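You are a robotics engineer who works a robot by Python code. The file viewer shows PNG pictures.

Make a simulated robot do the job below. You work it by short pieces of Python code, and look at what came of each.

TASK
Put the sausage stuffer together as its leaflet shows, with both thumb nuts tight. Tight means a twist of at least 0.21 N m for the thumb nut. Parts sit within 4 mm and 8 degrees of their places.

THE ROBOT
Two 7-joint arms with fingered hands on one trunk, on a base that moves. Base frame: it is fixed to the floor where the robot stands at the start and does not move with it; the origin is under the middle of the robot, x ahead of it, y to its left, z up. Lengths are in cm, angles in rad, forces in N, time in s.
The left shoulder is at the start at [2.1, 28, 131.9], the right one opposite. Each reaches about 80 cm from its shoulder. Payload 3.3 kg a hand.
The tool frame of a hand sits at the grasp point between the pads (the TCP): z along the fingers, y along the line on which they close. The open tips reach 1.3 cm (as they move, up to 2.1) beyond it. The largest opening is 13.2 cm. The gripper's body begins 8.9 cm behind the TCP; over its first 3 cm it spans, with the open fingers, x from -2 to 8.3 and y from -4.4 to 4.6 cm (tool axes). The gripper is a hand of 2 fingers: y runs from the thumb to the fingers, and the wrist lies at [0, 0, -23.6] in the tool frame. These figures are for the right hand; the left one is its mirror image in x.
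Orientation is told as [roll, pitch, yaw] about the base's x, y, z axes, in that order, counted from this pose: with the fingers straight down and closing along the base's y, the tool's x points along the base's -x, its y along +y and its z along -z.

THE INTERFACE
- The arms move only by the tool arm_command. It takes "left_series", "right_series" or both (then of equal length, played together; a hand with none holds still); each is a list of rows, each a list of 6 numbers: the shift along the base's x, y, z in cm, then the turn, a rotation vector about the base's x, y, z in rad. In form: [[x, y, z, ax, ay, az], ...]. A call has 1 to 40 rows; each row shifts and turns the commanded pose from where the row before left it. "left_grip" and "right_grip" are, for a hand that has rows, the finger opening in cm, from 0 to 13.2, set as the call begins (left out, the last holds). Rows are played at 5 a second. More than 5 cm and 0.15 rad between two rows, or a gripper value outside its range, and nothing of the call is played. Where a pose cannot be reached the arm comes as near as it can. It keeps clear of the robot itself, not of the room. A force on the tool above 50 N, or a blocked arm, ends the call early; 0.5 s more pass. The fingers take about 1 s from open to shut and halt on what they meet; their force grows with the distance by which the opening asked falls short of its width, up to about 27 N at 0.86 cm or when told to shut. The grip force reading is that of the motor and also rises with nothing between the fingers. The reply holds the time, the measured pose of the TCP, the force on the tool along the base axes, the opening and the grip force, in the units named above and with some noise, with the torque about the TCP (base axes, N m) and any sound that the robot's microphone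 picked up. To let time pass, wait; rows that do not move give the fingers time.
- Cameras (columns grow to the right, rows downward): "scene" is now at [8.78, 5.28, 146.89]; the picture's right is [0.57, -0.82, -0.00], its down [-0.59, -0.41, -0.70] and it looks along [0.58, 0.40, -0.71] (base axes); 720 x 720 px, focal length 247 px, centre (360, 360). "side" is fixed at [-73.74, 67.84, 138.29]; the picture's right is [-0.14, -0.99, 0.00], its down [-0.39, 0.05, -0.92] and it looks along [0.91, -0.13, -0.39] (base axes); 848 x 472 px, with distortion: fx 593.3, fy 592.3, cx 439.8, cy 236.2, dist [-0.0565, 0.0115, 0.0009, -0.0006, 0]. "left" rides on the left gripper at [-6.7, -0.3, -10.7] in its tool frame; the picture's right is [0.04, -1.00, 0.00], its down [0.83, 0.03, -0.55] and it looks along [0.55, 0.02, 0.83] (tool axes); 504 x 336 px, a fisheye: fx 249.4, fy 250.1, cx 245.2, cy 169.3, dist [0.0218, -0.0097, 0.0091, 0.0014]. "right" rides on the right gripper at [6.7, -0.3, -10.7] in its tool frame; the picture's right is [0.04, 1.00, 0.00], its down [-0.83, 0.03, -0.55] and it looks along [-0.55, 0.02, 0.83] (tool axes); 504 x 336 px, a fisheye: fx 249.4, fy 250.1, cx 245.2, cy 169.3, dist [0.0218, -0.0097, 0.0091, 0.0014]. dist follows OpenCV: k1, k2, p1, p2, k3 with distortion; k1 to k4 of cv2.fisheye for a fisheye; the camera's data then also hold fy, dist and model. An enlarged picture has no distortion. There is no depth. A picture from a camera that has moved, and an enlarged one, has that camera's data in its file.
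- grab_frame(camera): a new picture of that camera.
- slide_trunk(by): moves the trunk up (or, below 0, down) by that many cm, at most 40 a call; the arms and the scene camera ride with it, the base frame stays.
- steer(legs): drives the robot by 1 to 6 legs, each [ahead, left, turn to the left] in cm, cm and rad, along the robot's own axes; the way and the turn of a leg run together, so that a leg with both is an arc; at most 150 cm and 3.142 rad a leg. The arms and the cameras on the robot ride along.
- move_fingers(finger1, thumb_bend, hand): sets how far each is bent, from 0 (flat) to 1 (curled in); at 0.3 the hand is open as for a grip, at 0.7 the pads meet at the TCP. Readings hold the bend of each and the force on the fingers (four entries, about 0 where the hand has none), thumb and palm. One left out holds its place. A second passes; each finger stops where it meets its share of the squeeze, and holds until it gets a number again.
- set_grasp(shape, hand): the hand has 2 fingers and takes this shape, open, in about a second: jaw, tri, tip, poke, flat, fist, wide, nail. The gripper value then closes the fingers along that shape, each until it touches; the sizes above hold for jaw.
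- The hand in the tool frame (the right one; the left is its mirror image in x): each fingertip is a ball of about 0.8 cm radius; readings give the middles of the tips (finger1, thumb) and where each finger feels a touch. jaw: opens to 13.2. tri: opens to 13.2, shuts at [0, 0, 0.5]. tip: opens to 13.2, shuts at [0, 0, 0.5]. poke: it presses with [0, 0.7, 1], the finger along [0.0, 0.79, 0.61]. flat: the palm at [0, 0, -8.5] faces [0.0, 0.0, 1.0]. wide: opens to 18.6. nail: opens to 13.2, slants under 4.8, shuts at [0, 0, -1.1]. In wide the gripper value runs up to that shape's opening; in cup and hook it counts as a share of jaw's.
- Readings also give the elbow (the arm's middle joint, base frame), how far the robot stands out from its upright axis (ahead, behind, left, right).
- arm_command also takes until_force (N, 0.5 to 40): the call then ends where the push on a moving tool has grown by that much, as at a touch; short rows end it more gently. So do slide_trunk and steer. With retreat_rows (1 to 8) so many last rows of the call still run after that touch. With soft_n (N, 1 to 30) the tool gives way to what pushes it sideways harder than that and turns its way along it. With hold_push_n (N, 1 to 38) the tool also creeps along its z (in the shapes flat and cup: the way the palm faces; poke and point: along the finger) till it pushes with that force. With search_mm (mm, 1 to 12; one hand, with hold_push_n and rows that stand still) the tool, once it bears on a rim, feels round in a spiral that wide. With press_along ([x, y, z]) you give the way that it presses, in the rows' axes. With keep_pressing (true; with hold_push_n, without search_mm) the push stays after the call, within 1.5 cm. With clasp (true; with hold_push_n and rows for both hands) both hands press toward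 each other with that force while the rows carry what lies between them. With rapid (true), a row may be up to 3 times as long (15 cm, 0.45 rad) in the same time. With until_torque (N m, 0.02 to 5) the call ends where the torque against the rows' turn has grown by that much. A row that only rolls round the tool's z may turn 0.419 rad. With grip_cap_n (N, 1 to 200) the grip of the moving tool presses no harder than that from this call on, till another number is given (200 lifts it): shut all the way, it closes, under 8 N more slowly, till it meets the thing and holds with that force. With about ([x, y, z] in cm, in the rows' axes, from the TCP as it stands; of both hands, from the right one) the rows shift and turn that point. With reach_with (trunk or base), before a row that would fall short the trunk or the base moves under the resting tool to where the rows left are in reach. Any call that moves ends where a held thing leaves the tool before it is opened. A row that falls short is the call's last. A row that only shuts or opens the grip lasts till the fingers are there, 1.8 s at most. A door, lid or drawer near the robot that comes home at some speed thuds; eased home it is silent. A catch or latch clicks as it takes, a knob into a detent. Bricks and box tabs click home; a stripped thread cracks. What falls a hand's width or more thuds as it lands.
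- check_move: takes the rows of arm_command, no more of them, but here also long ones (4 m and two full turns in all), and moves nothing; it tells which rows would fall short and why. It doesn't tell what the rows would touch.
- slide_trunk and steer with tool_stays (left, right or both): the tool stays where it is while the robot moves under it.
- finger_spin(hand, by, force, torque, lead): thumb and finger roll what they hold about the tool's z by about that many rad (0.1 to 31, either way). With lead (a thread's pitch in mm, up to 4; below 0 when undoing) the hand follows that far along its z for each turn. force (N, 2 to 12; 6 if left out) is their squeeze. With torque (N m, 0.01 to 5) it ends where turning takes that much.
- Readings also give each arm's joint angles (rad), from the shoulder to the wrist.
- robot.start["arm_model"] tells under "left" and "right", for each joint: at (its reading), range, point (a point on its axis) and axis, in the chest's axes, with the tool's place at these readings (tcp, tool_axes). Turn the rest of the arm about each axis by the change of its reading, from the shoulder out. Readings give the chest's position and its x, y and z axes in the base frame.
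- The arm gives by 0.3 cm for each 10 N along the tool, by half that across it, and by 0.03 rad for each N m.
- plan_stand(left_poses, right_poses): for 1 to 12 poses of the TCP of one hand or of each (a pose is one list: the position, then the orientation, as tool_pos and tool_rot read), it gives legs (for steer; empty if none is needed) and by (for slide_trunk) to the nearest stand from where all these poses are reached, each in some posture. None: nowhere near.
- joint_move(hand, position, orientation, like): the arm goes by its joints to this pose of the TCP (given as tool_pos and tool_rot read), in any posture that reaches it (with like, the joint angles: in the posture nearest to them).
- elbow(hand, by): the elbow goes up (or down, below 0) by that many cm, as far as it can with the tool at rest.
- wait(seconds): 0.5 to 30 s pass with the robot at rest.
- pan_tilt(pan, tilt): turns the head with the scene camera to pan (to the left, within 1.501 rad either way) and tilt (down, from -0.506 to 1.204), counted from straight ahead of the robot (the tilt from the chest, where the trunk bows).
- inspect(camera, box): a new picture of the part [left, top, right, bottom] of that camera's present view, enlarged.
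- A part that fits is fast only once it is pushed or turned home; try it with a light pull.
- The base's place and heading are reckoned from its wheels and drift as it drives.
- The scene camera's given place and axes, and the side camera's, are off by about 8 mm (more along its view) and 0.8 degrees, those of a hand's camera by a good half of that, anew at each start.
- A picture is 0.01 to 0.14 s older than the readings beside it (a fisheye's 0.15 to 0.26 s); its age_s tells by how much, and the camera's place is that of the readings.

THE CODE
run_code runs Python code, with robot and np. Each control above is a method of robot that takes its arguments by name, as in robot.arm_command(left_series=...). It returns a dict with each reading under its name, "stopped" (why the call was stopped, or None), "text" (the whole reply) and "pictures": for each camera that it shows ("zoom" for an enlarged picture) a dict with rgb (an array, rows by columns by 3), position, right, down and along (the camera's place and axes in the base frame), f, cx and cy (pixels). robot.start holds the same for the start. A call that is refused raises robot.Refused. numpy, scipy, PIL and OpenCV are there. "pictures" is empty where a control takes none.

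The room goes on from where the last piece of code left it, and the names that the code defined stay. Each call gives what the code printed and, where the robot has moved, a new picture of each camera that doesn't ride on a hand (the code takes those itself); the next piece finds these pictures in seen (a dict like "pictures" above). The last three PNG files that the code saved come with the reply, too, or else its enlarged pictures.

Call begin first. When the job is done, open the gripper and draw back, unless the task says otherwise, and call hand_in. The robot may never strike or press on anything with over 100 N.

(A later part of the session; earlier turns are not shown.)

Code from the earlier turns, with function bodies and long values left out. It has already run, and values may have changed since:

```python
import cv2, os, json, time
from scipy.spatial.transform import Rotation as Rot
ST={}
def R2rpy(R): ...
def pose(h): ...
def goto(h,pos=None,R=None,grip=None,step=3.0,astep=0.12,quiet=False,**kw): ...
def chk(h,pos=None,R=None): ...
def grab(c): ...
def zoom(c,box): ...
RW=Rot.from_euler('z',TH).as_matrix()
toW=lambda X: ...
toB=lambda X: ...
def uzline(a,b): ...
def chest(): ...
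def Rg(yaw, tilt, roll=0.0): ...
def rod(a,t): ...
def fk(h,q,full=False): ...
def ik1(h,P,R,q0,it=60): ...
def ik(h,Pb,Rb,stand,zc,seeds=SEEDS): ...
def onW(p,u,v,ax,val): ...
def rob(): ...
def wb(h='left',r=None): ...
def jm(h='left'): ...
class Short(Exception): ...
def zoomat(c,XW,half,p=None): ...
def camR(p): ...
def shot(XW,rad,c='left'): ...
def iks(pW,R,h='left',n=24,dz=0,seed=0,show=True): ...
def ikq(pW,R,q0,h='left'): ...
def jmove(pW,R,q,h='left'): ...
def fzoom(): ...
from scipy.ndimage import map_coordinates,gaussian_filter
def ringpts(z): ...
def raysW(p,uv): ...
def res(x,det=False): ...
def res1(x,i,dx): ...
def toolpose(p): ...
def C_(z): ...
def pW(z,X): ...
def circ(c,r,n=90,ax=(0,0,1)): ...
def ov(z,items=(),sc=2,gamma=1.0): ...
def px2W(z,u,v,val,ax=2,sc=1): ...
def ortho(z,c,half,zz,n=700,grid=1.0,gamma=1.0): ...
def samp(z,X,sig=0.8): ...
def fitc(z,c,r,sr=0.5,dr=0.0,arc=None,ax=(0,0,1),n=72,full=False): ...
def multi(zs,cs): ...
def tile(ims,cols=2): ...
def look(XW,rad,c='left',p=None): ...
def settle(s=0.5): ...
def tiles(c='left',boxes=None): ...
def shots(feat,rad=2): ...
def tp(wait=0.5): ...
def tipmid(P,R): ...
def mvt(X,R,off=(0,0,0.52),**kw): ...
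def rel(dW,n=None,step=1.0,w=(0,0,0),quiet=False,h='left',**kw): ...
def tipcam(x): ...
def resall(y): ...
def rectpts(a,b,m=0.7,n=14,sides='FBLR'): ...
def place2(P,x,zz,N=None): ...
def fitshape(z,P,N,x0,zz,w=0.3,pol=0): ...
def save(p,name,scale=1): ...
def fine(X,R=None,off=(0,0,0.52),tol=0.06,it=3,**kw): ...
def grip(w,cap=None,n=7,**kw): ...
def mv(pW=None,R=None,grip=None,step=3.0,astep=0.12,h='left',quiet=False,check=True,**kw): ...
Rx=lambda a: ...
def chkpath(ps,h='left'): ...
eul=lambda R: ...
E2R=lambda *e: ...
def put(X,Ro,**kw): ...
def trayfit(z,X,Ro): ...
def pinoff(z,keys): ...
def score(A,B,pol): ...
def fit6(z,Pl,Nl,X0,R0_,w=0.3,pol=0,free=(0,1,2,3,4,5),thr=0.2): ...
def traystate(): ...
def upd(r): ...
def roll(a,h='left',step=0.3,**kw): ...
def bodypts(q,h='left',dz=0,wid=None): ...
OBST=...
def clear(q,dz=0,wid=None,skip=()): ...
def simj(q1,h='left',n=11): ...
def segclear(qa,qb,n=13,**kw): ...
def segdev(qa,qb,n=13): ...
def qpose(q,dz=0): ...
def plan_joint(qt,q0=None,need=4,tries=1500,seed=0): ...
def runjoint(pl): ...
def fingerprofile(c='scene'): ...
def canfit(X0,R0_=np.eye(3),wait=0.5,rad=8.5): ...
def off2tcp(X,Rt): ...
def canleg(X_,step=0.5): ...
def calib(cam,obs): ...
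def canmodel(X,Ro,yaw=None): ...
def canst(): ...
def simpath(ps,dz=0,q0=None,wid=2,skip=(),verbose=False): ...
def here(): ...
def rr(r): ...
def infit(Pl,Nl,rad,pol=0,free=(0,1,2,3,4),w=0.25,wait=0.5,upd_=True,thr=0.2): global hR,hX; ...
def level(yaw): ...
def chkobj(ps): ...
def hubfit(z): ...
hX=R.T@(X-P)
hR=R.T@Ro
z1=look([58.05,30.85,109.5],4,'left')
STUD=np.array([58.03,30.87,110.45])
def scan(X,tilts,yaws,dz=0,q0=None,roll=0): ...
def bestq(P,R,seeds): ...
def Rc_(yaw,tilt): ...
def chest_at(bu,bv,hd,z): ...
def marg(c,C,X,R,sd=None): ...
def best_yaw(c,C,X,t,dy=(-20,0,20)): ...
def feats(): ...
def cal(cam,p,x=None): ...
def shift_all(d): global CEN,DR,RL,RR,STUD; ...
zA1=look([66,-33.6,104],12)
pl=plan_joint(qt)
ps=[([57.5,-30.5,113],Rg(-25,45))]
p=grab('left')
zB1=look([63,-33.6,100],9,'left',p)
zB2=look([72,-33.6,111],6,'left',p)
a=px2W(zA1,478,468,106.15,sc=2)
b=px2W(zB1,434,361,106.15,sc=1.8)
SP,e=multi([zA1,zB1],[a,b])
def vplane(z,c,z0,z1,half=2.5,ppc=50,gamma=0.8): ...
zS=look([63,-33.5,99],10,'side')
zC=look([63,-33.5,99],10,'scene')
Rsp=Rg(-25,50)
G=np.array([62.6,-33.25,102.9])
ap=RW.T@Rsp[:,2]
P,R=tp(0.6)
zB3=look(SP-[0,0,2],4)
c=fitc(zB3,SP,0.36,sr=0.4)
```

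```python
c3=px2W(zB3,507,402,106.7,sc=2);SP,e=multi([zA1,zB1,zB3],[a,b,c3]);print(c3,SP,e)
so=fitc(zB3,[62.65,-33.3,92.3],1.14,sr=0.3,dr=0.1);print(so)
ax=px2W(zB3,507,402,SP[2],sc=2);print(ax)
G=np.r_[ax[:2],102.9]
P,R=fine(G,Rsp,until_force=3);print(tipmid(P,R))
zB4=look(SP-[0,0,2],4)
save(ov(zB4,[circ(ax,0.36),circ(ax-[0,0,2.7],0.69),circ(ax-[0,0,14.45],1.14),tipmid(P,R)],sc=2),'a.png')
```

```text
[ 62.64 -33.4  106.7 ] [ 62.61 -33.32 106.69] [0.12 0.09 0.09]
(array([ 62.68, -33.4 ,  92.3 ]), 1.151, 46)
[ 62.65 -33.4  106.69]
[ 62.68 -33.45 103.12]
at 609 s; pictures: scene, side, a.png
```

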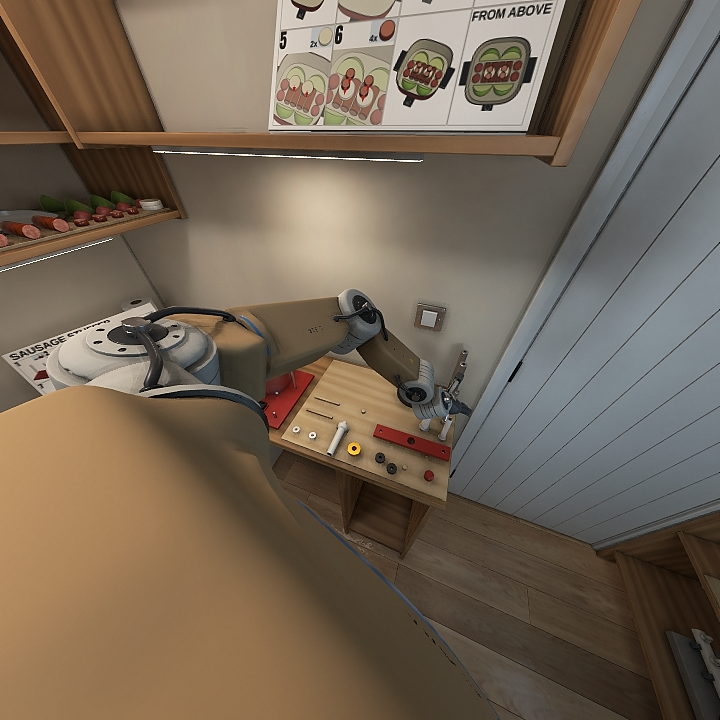

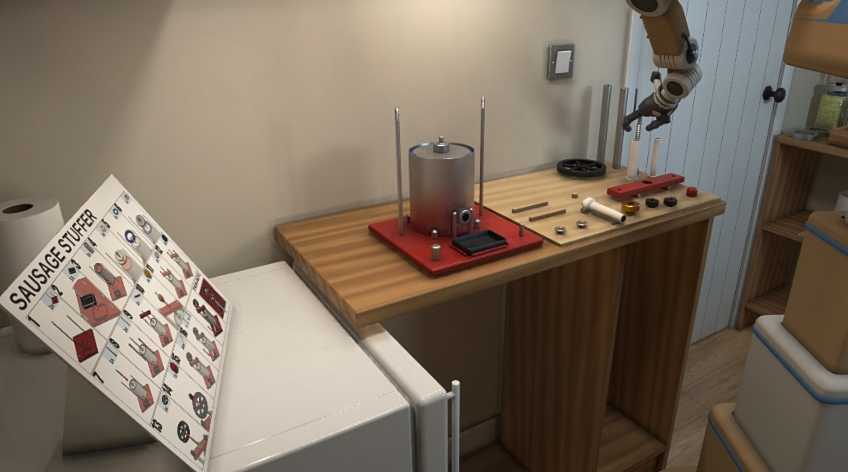

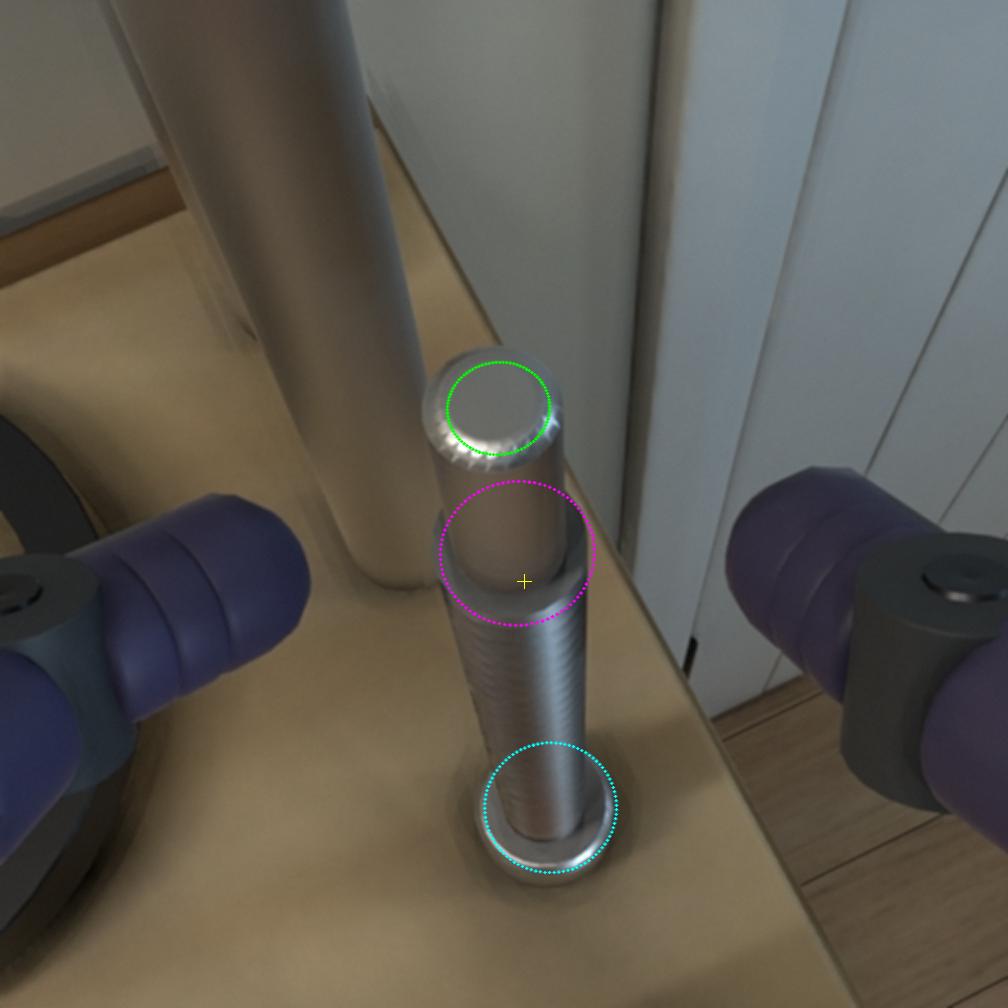

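```python
grip(2.2,n=4)
grip(0,cap=14,n=8);print(ST.get('left_touch'))
P,R=tp(0.3)
hX=R.T@(ax-P);hR=R.T@np.eye(3)   # object origin = top of spindle
z0=look(ax-[0,0,2],4)
r=rel([0,0,1.0],step=0.25);settle(1.0);print(ST.get('left_mean force'),ST.get('left_touch'))
P,R=tp(0.3)
z1=look(P+R@hX-[0,0,2],4)
def spm(X,Ro): return [circ(X,0.36,ax=Ro[:,2]),circ(X-Ro[:,2]*2.7,0.69,ax=Ro[:,2]),circ(X-Ro[:,2]*14.45,1.14,ax=Ro[:,2])]
save(tile([ov(z0,spm(ax,np.eye(3)),sc=1.6),ov(z1,spm(P+R@hX,R@hR),sc=1.6)],2),'a.png')
```

```text
t 610.8 W [ 62.4  -33.37 103.47] roll,tilt,yaw [  0.46  50.13 -25.44] F [-0.3  0.1  0. ] M [0. 0. 0.] w 2.21 gf 0.3 stop: None
  fingers [0.1, 0.1, 0.0, 0.0, 0.0, 0.0] [[0.03, 1.84, 0.46], [0.02, -1.86, 0.37]]
t 613.4 W [ 62.41 -33.36 103.44] roll,tilt,yaw [  0.46  50.13 -25.44] F [-0.8  0.4 -0.1] M [ 0.01 -0.   -0.05] w 1.07 gf 13.6 stop: None
  fingers [11.1, 0.1, 0.0, 0.0, 11.3, 0.0] [[0.01, 1.06, 0.43], [0.09, -1.27, 0.42]]
[[0.08, 0.57, 0.33], [0.09, -0.78, 0.31]]
Traceback (most recent call last):
  File "code112", line 3, in <module>
    P,R=tp(0.3)
        ~~^^^^^
  File "code33", line 3, in tp
    if wait: settle(wait)
             ~~~~~~^^^^^^
  File "code26", line 84, in settle
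    def settle(s=0.5): return upd(robot.wait(seconds=s))
                                  ~~~~~~~~~~^^^^^^^^^^^
Refused: 0.3 is not a number from 0.5 to 30
at 613 s; pictures: scene, side
```

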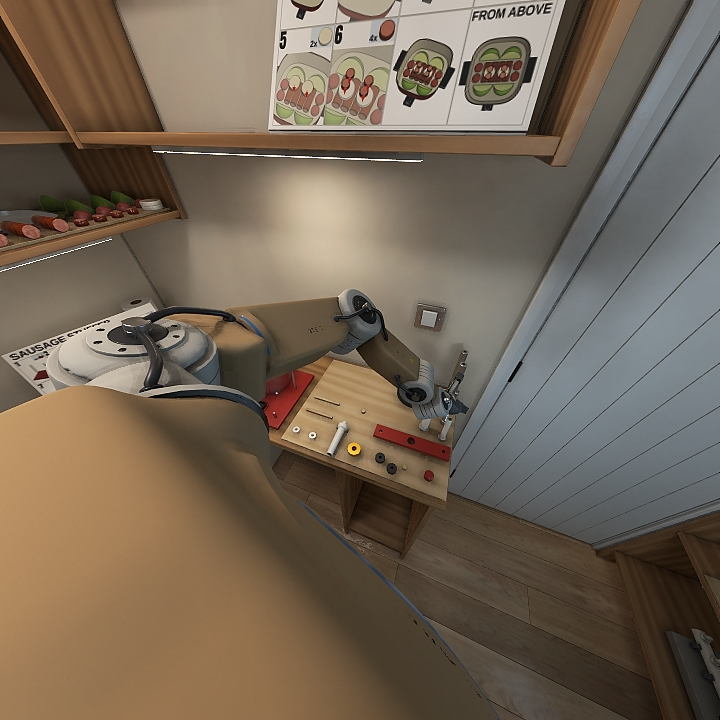

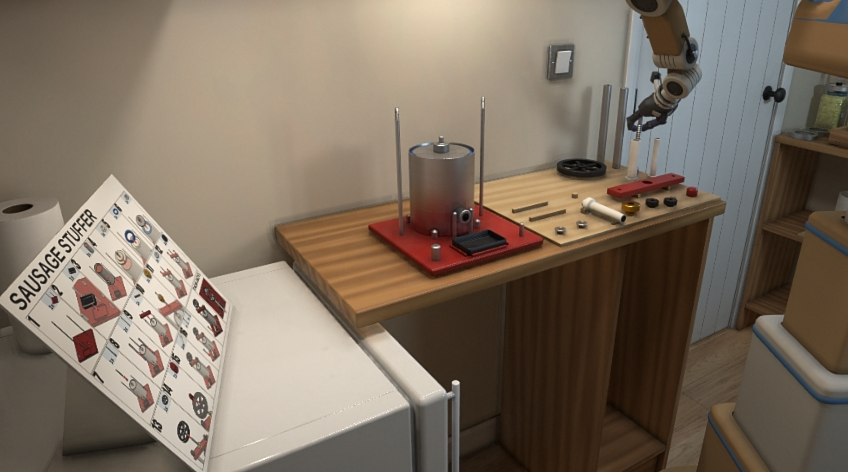

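```python
P,R=tp(0.5)
hX=R.T@(ax-P);hR=R.T@np.eye(3)   # object origin = top of spindle
z0=look(ax-[0,0,2],4)
r=rel([0,0,1.0],step=0.25);settle(1.0);print(ST.get('left_mean force'),ST.get('left_touch'))
P,R=tp(0.5)
z1=look(P+R@hX-[0,0,2],4)
def spm(X,Ro): return [circ(X,0.36,ax=Ro[:,2]),circ(X-Ro[:,2]*2.7,0.69,ax=Ro[:,2]),circ(X-Ro[:,2]*14.45,1.14,ax=Ro[:,2])]
save(tile([ov(z0,spm(ax,np.eye(3)),sc=1.6),ov(z1,spm(P+R@hX,R@hR),sc=1.6)],2),'a.png')
```

```text
t 615.0 W [ 62.49 -33.35 104.5 ] roll,tilt,yaw [  0.34  50.13 -25.38] F [ 0.1  0.6 -2.1] M [ 0.01 -0.01 -0.01] w 1.07 gf 13.9 stop: None
[-0.29, 0.22, -1.91] [[0.09, 0.57, 0.31], [0.12, -0.67, 0.31]]
at 617 s; pictures: scene, side, a.png
```

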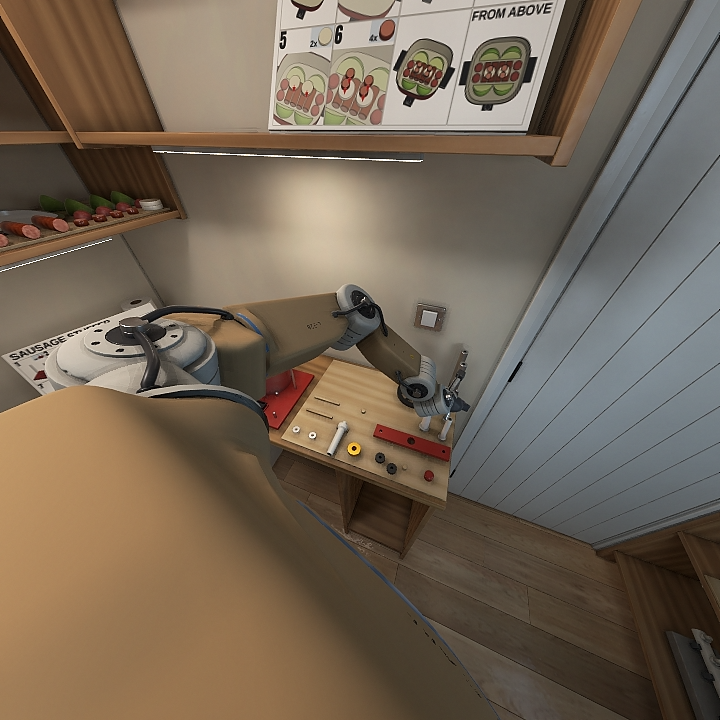

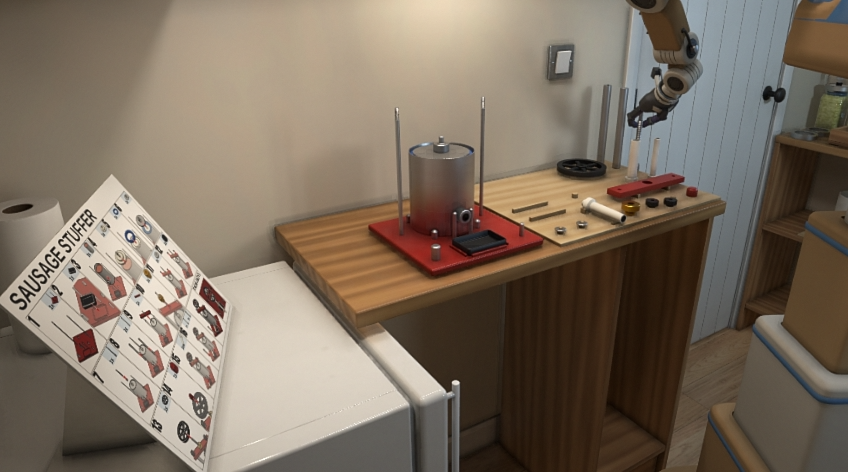

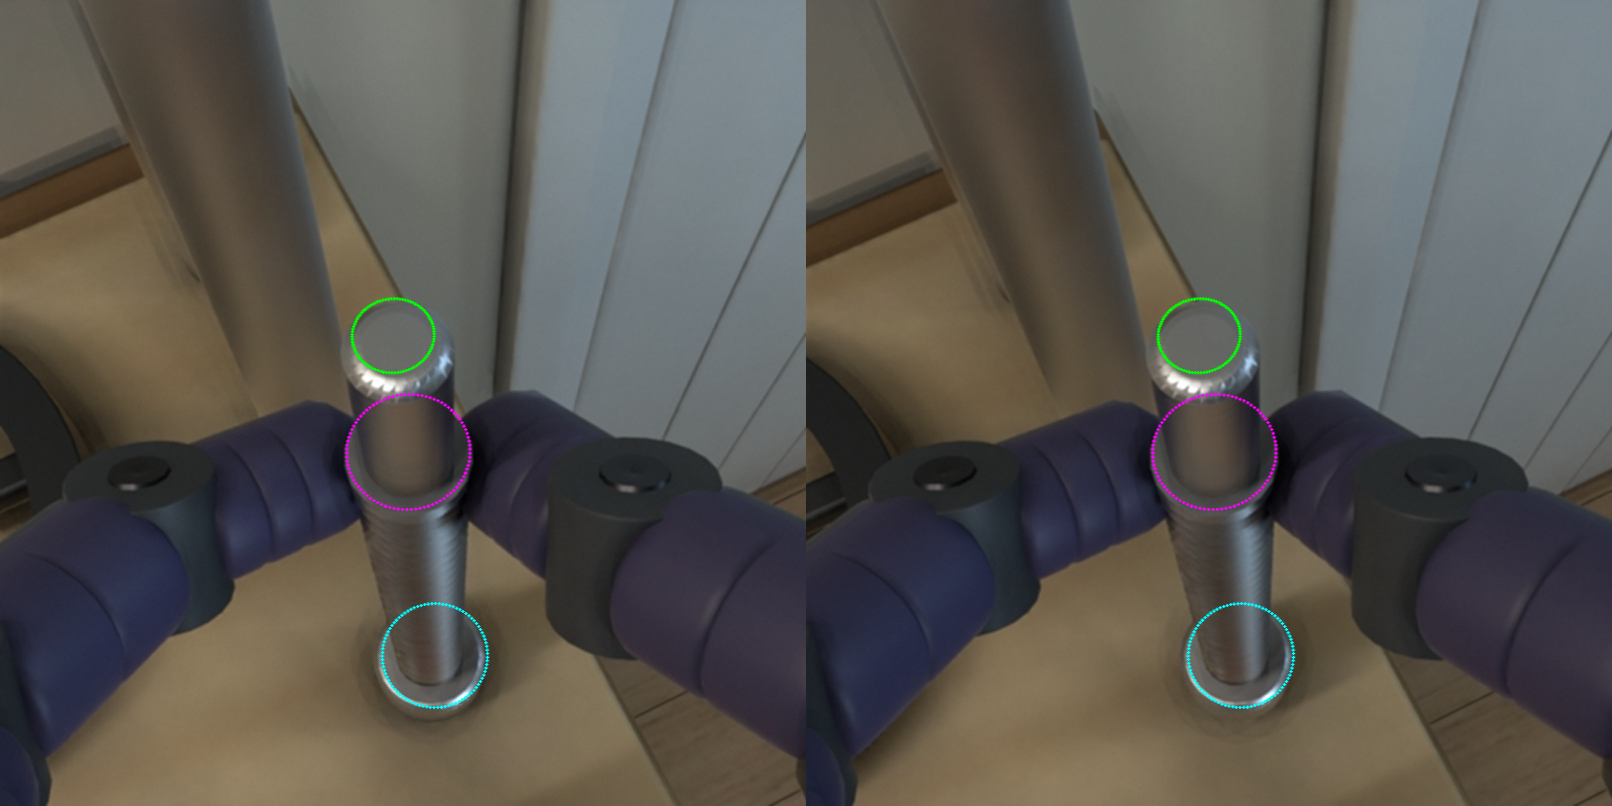

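```python
r=rel([0,0,3.0],step=0.5,until_force=4)
OBST.pop('spn',None)
LS=16.15
route=[([62.8,-22,96.5+LS],-15),([63.5,-5,101+LS],3),([64,12,110+LS],18),([63.5,27,112+LS],28),([58.2,30.97,111.8+LS],30)]
chkobj(route)
ps=[(np.array(X)-level(y)@hR.T@hX,RW@level(y)@hR.T) for X,y in route]
print(simpath([(here()[0],pose('left')[1])]+ps,verbose=True))
P,R=tp(0.5);z1=look(P+R@hX-[0,0,6],7);save(ov(z1,spm(P+R@hX,R@hR),sc=1.6),'a.png');print(ST.get('left_touch'))
```

```text
t 618.1 W [ 62.38 -33.36 107.42] roll,tilt,yaw [  0.34  50.13 -25.38] F [ 0.1 -0.2 -1.8] M [-0.    0.04  0.  ] w 1.12 gf 14.1 stop: None
every row is in reach
    [ 62.38 -33.36 107.42] [ 1.3   0.49 -2.02  1.38 -0.33 -0.81 -2.44] m 0.55 (3.5, 'sl1')
    [ 62.56 -21.89 109.35] [ 1.31  0.8  -1.97  1.69 -0.39 -0.99 -2.39] m 0.58 (5.7, 'sl1')
    [ 63.24  -4.97 113.85] [ 1.34  1.2  -1.86  1.94 -0.66 -1.06 -2.16] m 0.58 (10.5, 'nzK')
    [ 63.74  11.96 122.85] [ 1.53  1.63 -1.69  2.   -1.   -0.87 -2.13] m 0.46 (8.6, 'rodR')
    [ 63.25  26.92 124.85] [ 1.5   1.88 -1.63  1.77 -0.81 -0.66 -2.44] m 0.54 (6.8, 'rodR')
    [ 57.95  30.88 124.65] [ 1.4   2.07 -1.63  1.88 -0.7  -0.62 -2.48] m 0.49 (9.2, 'rodL')
[0.55, 0.58, 0.58, 0.46, 0.54, 0.49]
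[[0.03, 0.64, 0.28], [0.07, -0.69, 0.32]]
at 619 s; pictures: scene, side, a.png
```

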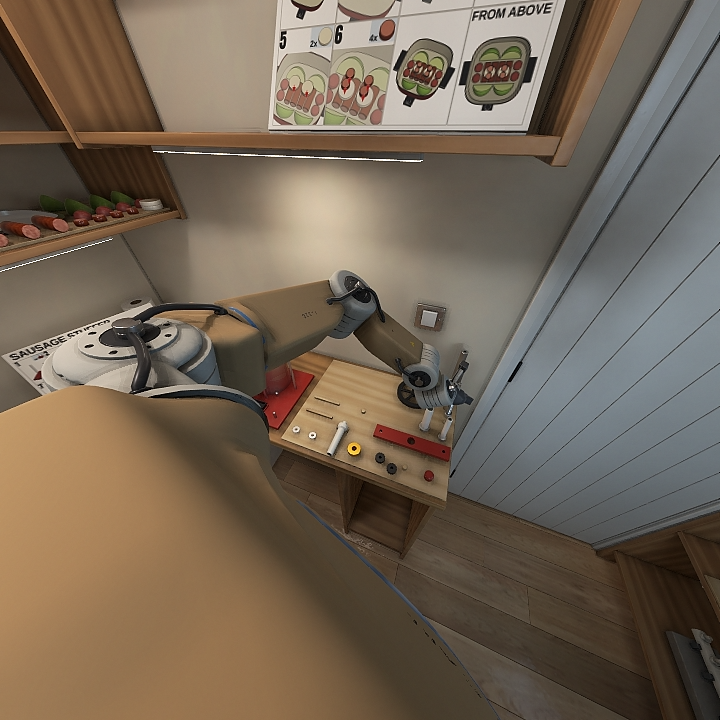

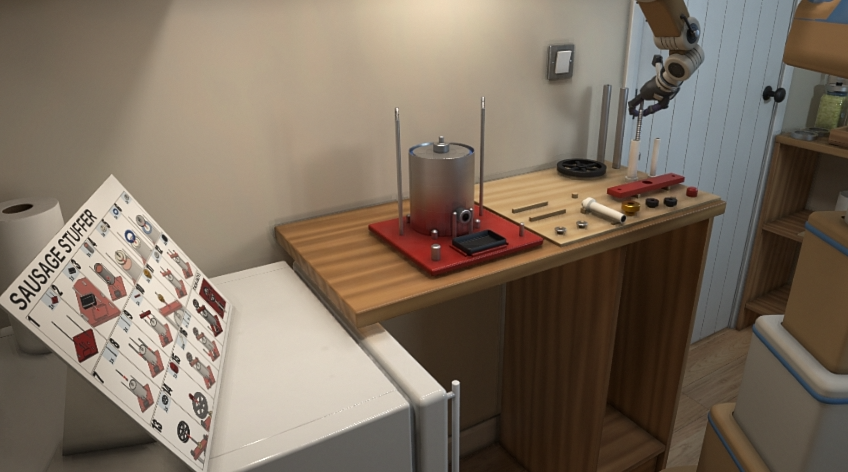

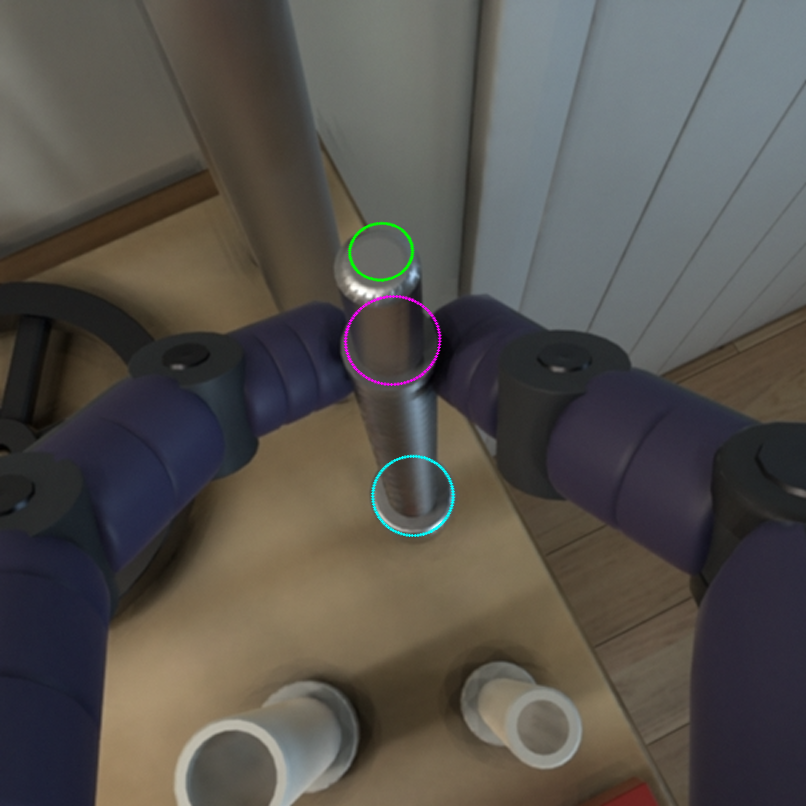

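```python
Lv={y:level(y) for X,y in route}
for X,y in route:
    put(X,Lv[y],step=1.0,astep=0.04);print('   ',ST.get('left_touch'))
jm()
upd(robot.pan_tilt(pan=1.1,tilt=0.7))
P,R=tp(0.6);X=P+R@hX;Ro=R@hR
z1=look(X-[0,0,12],5);zS=look([58.2,31,117],10,'side');zC=look([58.2,31,117],10,'scene')
save(ov(z1,spm(X,Ro)+[circ(STUD,0.5)],sc=1.6),'a.png')
save(np.concatenate([vplane(z,STUD,106,129,ppc=50,half=3) for z in (zS,zC)],1),'b.png')
```

```text
t 622.1 W [ 62.62 -21.8  109.13] roll,tilt,yaw [  0.34  49.73 -15.41] F [ 0.7 -0.6 -2.1] M [-0.02 -0.   -0.04] w 1.13 gf 13.9 stop: None
    [[0.09, 0.61, 0.34], [0.1, -0.7, 0.28]]
t 626.1 W [ 63.28  -4.79 114.14] roll,tilt,yaw [ 0.4  49.9   2.86] F [ 0.3 -0.1 -1.8] M [-0.02 -0.01 -0.02] w 1.13 gf 13.8 stop: None
    [[0.1, 0.59, 0.33], [0.06, -0.78, 0.29]]
t 630.9 W [ 63.73  11.74 122.87] roll,tilt,yaw [ 0.34 50.25 17.65] F [ 0.3  0.2 -1.7] M [ 0.03  0.02 -0.02] w 1.13 gf 14.0 stop: None
    [[0.09, 0.58, 0.32], [0.2, -0.68, 0.34]]
t 634.8 W [ 63.03  26.89 124.7 ] roll,tilt,yaw [ 0.97 49.85 27.1 ] F [-1.4  0.4 -2.7] M [-0.01  0.01 -0.01] w 1.13 gf 14.0 stop: None
    [[0.06, 0.63, 0.3], [0.06, -0.56, 0.29]]
t 636.7 W [ 58.14  30.87 124.68] roll,tilt,yaw [ 1.03 49.9  29.51] F [-0.6 -0.8 -1.4] M [-0.04 -0.   -0.02] w 1.14 gf 13.9 stop: None
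    [[0.11, 0.67, 0.28], [0.09, -0.61, 0.32]]
q [ 1.84  2.1  -1.75  1.87 -0.95 -0.71 -2.6 ] margin [1.13 0.46 0.82 0.64 0.52 1.3  0.4 ] elbow [ 18.43  27.03 144.08] chest z 147.59
at 638 s; pictures: scene, side, a.png, b.png
```

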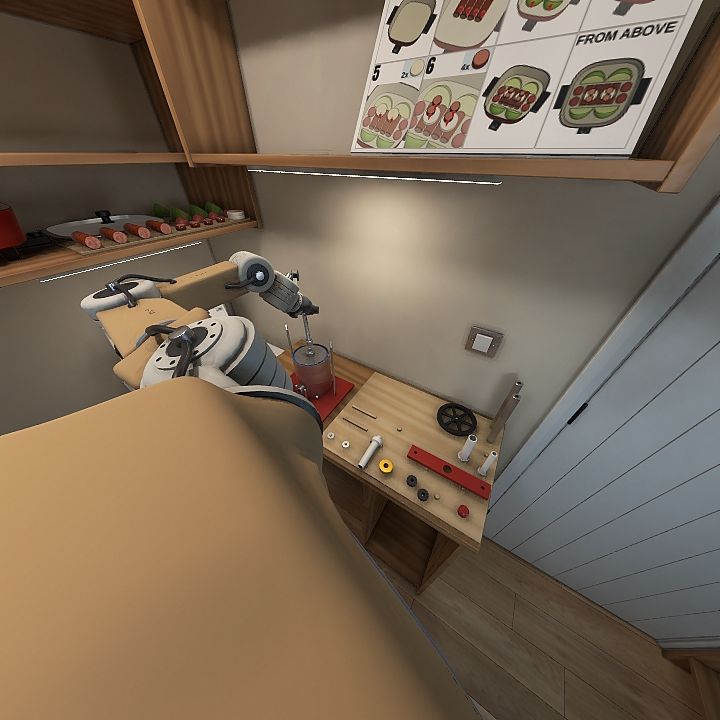

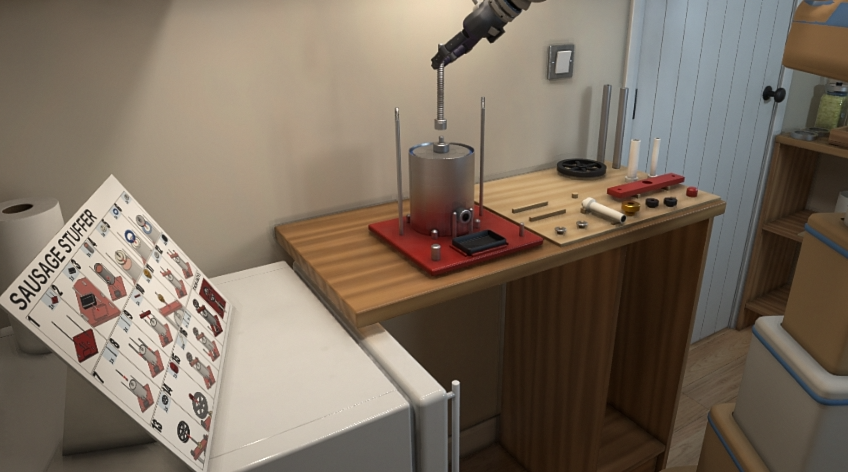

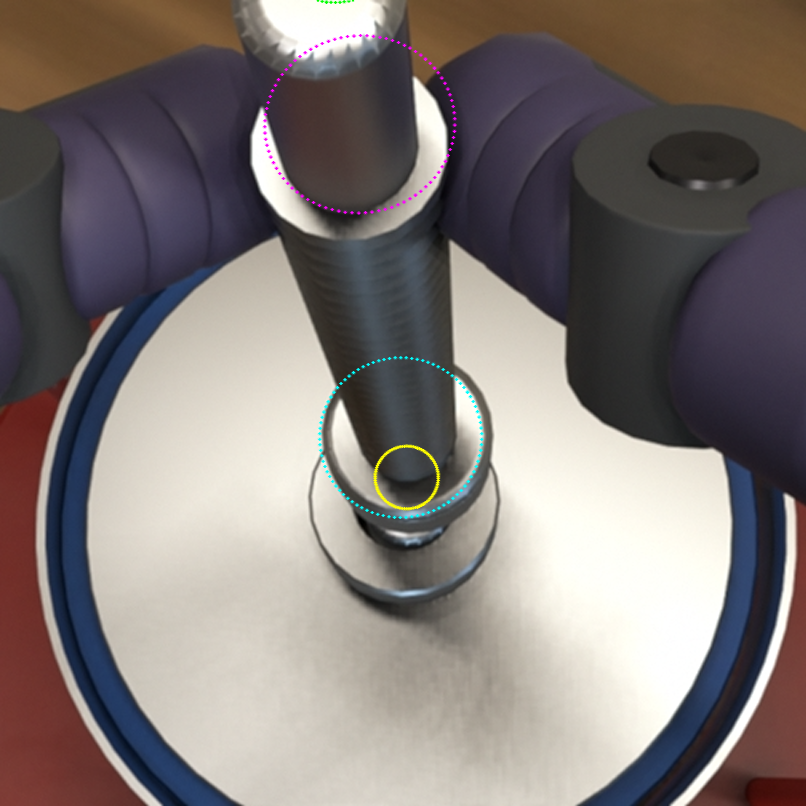

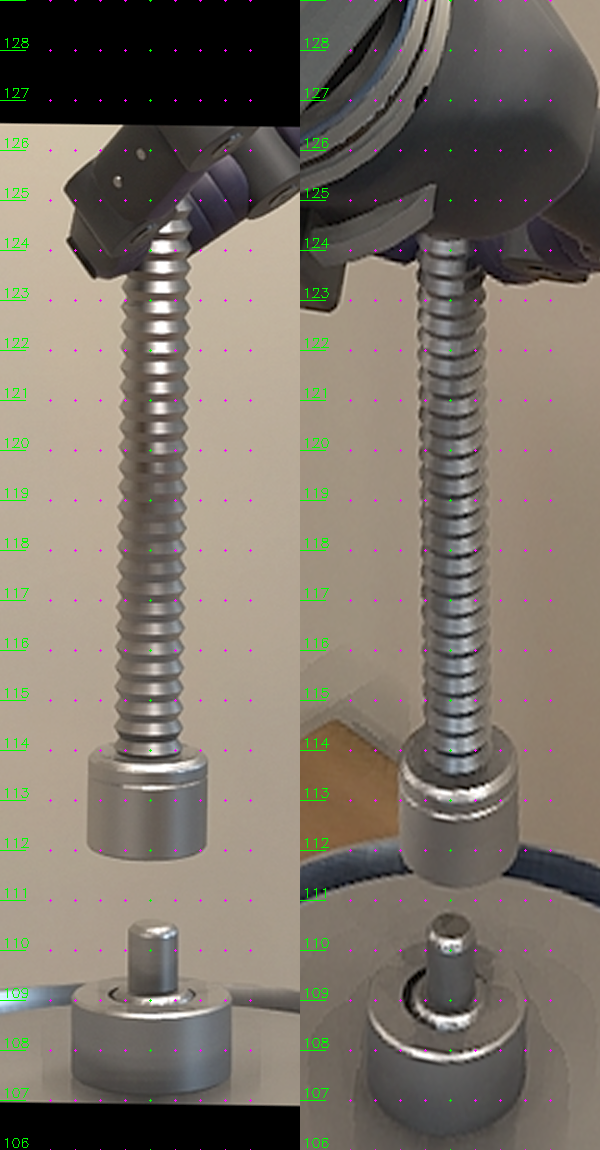

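```python
def cylc(z,c,zlo,zhi,r,sr=0.6,dr=0.06):
    "lateral offset (along view's right) of an upright cylinder's silhouette from c"
    o=toW(C_(z)['position']);d=np.array(c[:2])-o[:2];d/=np.linalg.norm(d);e=np.array([d[1],-d[0],0])
    s=np.arange(-r-sr-0.3,r+sr+0.3,0.01);h=np.linspace(zlo,zhi,15)
    X=np.r_[c[:2],0]+s[None,:,None]*e+h[:,None,None]*np.array([0,0,1.])
    uv=pW(z,X.reshape(-1,3)).reshape(len(h),len(s),2).astype(np.float32)
    im=np.log(cv2.remap(z['rgb'].astype(np.float32),uv[...,0],uv[...,1],cv2.INTER_LINEAR)+12).mean(0)
    g=np.linalg.norm(gaussian_filter(im,(2.5,0),order=(1,0)),axis=1);g=np.sqrt(g)
    best=(0,0,0)
    for rr in np.arange(r-dr,r+dr+1e-6,0.01):
        for x in np.arange(-sr,sr,0.01):
            v=np.interp(x-rr,s,g)*np.interp(x+rr,s,g)
            if v>best[0]: best=(v,x,rr)
    return best[1],e[:2],best[2]
def cyl2(zs,c,zlo,zhi,r,**kw):
    m=[cylc(z,c,zlo,zhi,r,**kw) for z in zs]
    x=np.linalg.lstsq(np.array([k[1] for k in m]),np.array([k[0] for k in m]),rcond=None)[0]
    print('   z %.1f offs'%zlo,np.round([k[0] for k in m],2),'r',np.round([k[2] for k in m],2),'->',np.array(c[:2])+x)
    return np.array(c[:2])+x
st=cyl2([zS,zC],STUD,109.5,110.1,0.5)
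so=cyl2([zS,zC],STUD,112.3,113.0,1.2)
t1=cyl2([zS,zC],STUD,114.8,116.4,0.62,dr=0.08)
t2=cyl2([zS,zC],STUD,121.2,122.8,0.62,dr=0.08)
lean=(t2-t1)/6.4;print('lean deg',np.degrees(lean),'sock-stud',so-st)
```

```text
z 109.5 offs [ 0.05 -0.21] r [0.5  0.45] -> [57.99 31.05]
   z 112.3 offs [-0.07  0.16] r [1.2 1.2] -> [58.4  30.93]
   z 114.8 offs [-0.01  0.13] r [0.65 0.67] -> [58.33 30.91]
   z 121.2 offs [0.09 0.03] r [0.63 0.67] -> [58.17 30.89]
lean deg [-1.41 -0.16] sock-stud [ 0.4  -0.12]
at 638 s; pictures: none, as the robot has not moved
```

```python
STX=np.array([58.2,30.92])
def relabout(d,w,Xp,n=None,**kw):
    "shift point Xp (W) by d and turn by w about it"
    P,R=here();dR=Rot.from_rotvec(w).as_matrix()
    return rel(np.array(d)+(dR@(P-Xp)-(P-Xp)),w=w,n=n,**kw)
wv=np.array([lean[1],-lean[0],0])
relabout(np.r_[STX-so,-1.0],wv,np.r_[so,112.0],n=5,until_force=2)
settle(0.6)
def spmeas(zb):
    zS=look([58.2,31,115.5],8.5,'side');zC=look([58.2,31,115.5],8.5,'scene')
    so=cyl2([zS,zC],STUD,zb+0.3,zb+1.0,1.2)
    t1=cyl2([zS,zC],STUD,zb+2.8,zb+4.4,0.64,dr=0.05);t2=cyl2([zS,zC],STUD,zb+9,zb+10.6,0.64,dr=0.05)
    lean=(t2-t1)/6.2;print('lean deg',np.degrees(lean),'sock-stud',so-STX)
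    save(np.concatenate([vplane(z,STUD,107,123,ppc=70,half=2.5) for z in (zS,zC)],1),'b.png')
    return so,lean
so,lean=spmeas(111)
```

```text
t 639.7 W [ 58.12  30.94 123.61] roll,tilt,yaw [ 1.03 48.64 29.39] F [ 0.   0.3 -2.2] M [ 0.01 -0.   -0.01] w 1.14 gf 14.3 stop: None
   z 111.3 offs [0.19 0.26] r [1.2  1.21] -> [58.3  30.69]
   z 113.8 offs [0.19 0.25] r [0.64 0.67] -> [58.29 30.69]
   z 120.0 offs [0.18 0.2 ] r [0.62 0.67] -> [58.25 30.73]
lean deg [-0.33  0.32] sock-stud [ 0.1  -0.23]
at 640 s; pictures: scene, side, b.png
```

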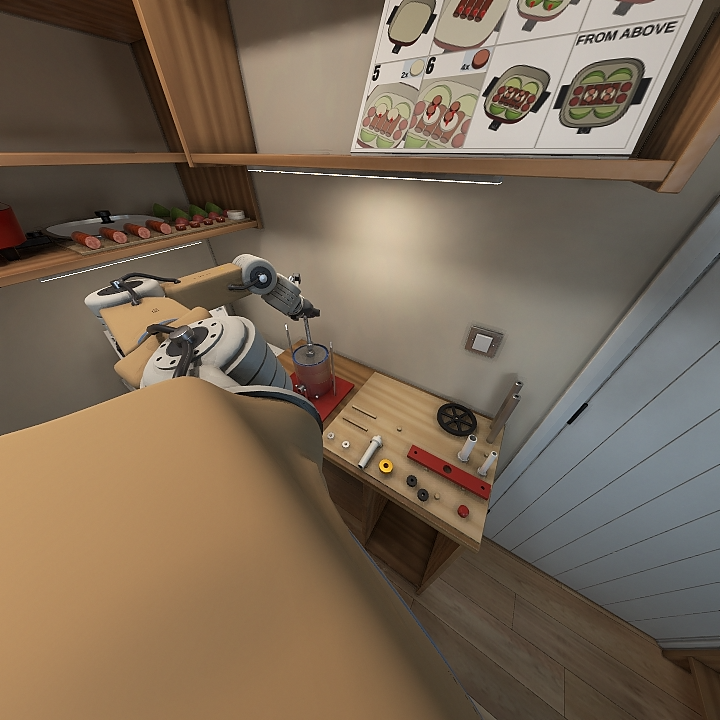

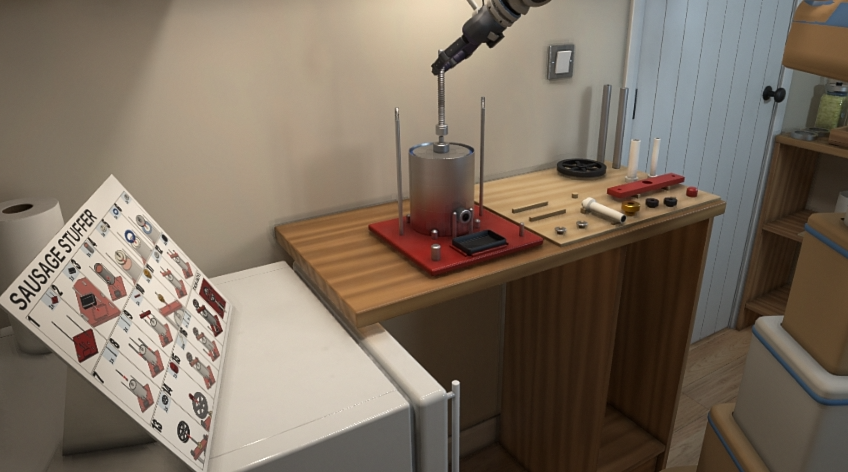

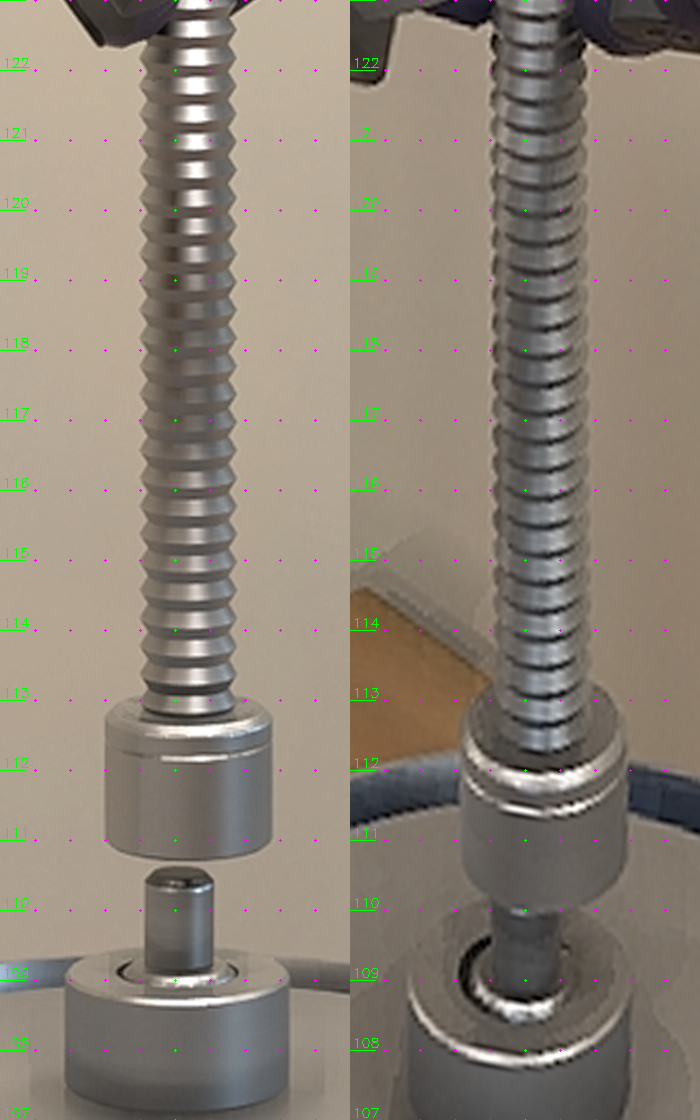

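```python
for i in range(3):
    d=STX-so
    if np.linalg.norm(d)<0.08: break
    rel(np.r_[d*0.9,-0.05],n=2);settle(0.6)
    so,lean=spmeas(110.9)
```

```text
t 640.8 W [ 58.1   30.87 123.66] roll,tilt,yaw [ 1.03 48.64 29.39] F [ 0.  -0.2 -1.8] M [-0.    0.02 -0.01] w 1.14 gf 13.8 stop: None
   z 111.2 offs [0.04 0.1 ] r [1.2  1.21] -> [58.27 30.89]
   z 113.7 offs [0.06 0.06] r [0.64 0.67] -> [58.22 30.89]
   z 119.9 offs [ 0.09 -0.01] r [0.62 0.66] -> [58.14 30.91]
lean deg [-0.76  0.15] sock-stud [ 0.07 -0.03]
at 641 s; pictures: scene, side, b.png
```

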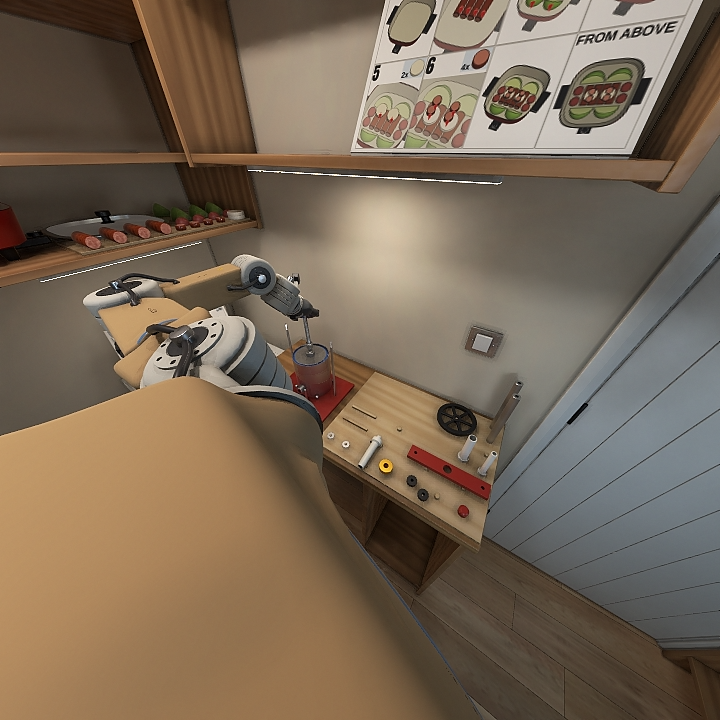

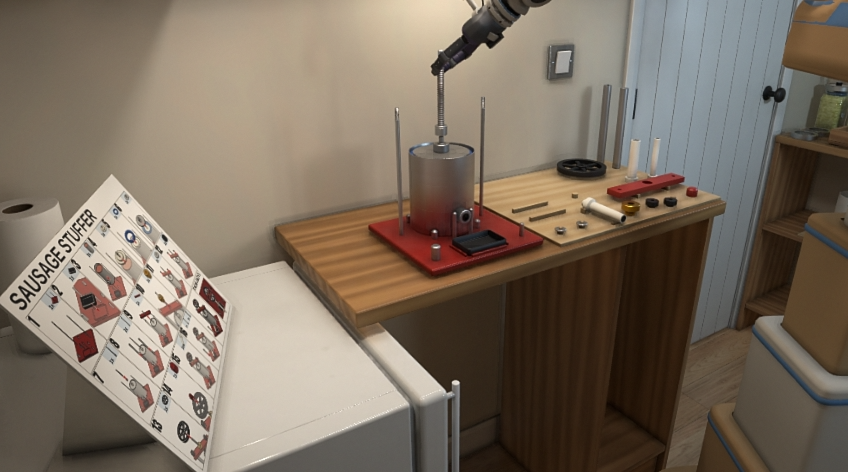

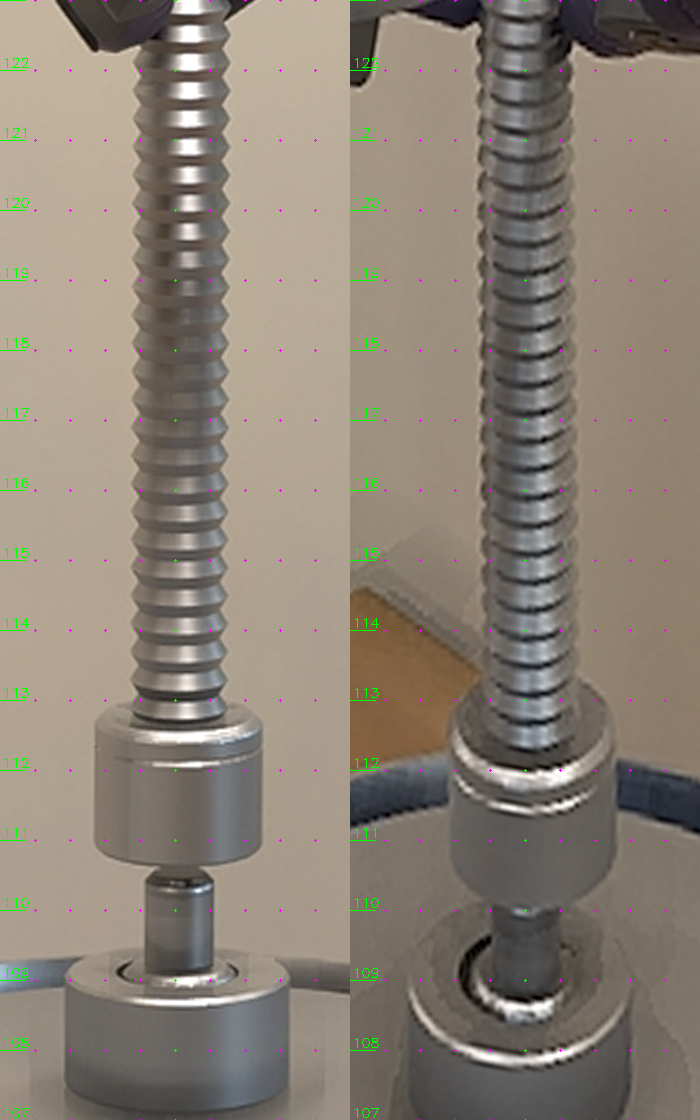

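```python
z00=here()[0][2]
r=rel([-0.03,0,-2.2],step=0.12,until_force=3.0);print('went',z00-here()[0][2]);rr(r)
settle(0.6);print(ST['left_mean force'],ST.get('left_touch'))
so,lean=spmeas(109.2)
```

```text
t 645.4 W [ 58.03  30.97 121.82] roll,tilt,yaw [ 0.92 48.7  29.45] F [ 2.4 -1.3  1.9] M [0.02 0.   0.01] w 1.15 gf 14.5 stop: stopped in row 17 (left hand): the force on the tool changed by as much as was asked; the commanded pose now lies on the row's line, as far along as the tool got
went 1.8300000000000125
   >> heard: snap
[1.65, -0.12, 1.45] [[0.12, 0.54, 0.31], [0.16, -0.62, 0.29]]
   z 109.5 offs [ 0.06 -0.02] r [1.2  1.19] -> [58.15 30.94]
   z 112.0 offs [ 0.08 -0.09] r [0.64 0.62] -> [58.08 30.96]
   z 118.2 offs [ 0.09 -0.09] r [0.62 0.67] -> [58.07 30.95]
lean deg [-0.07 -0.07] sock-stud [-0.05  0.02]
at 646 s; pictures: scene, side, b.png
```

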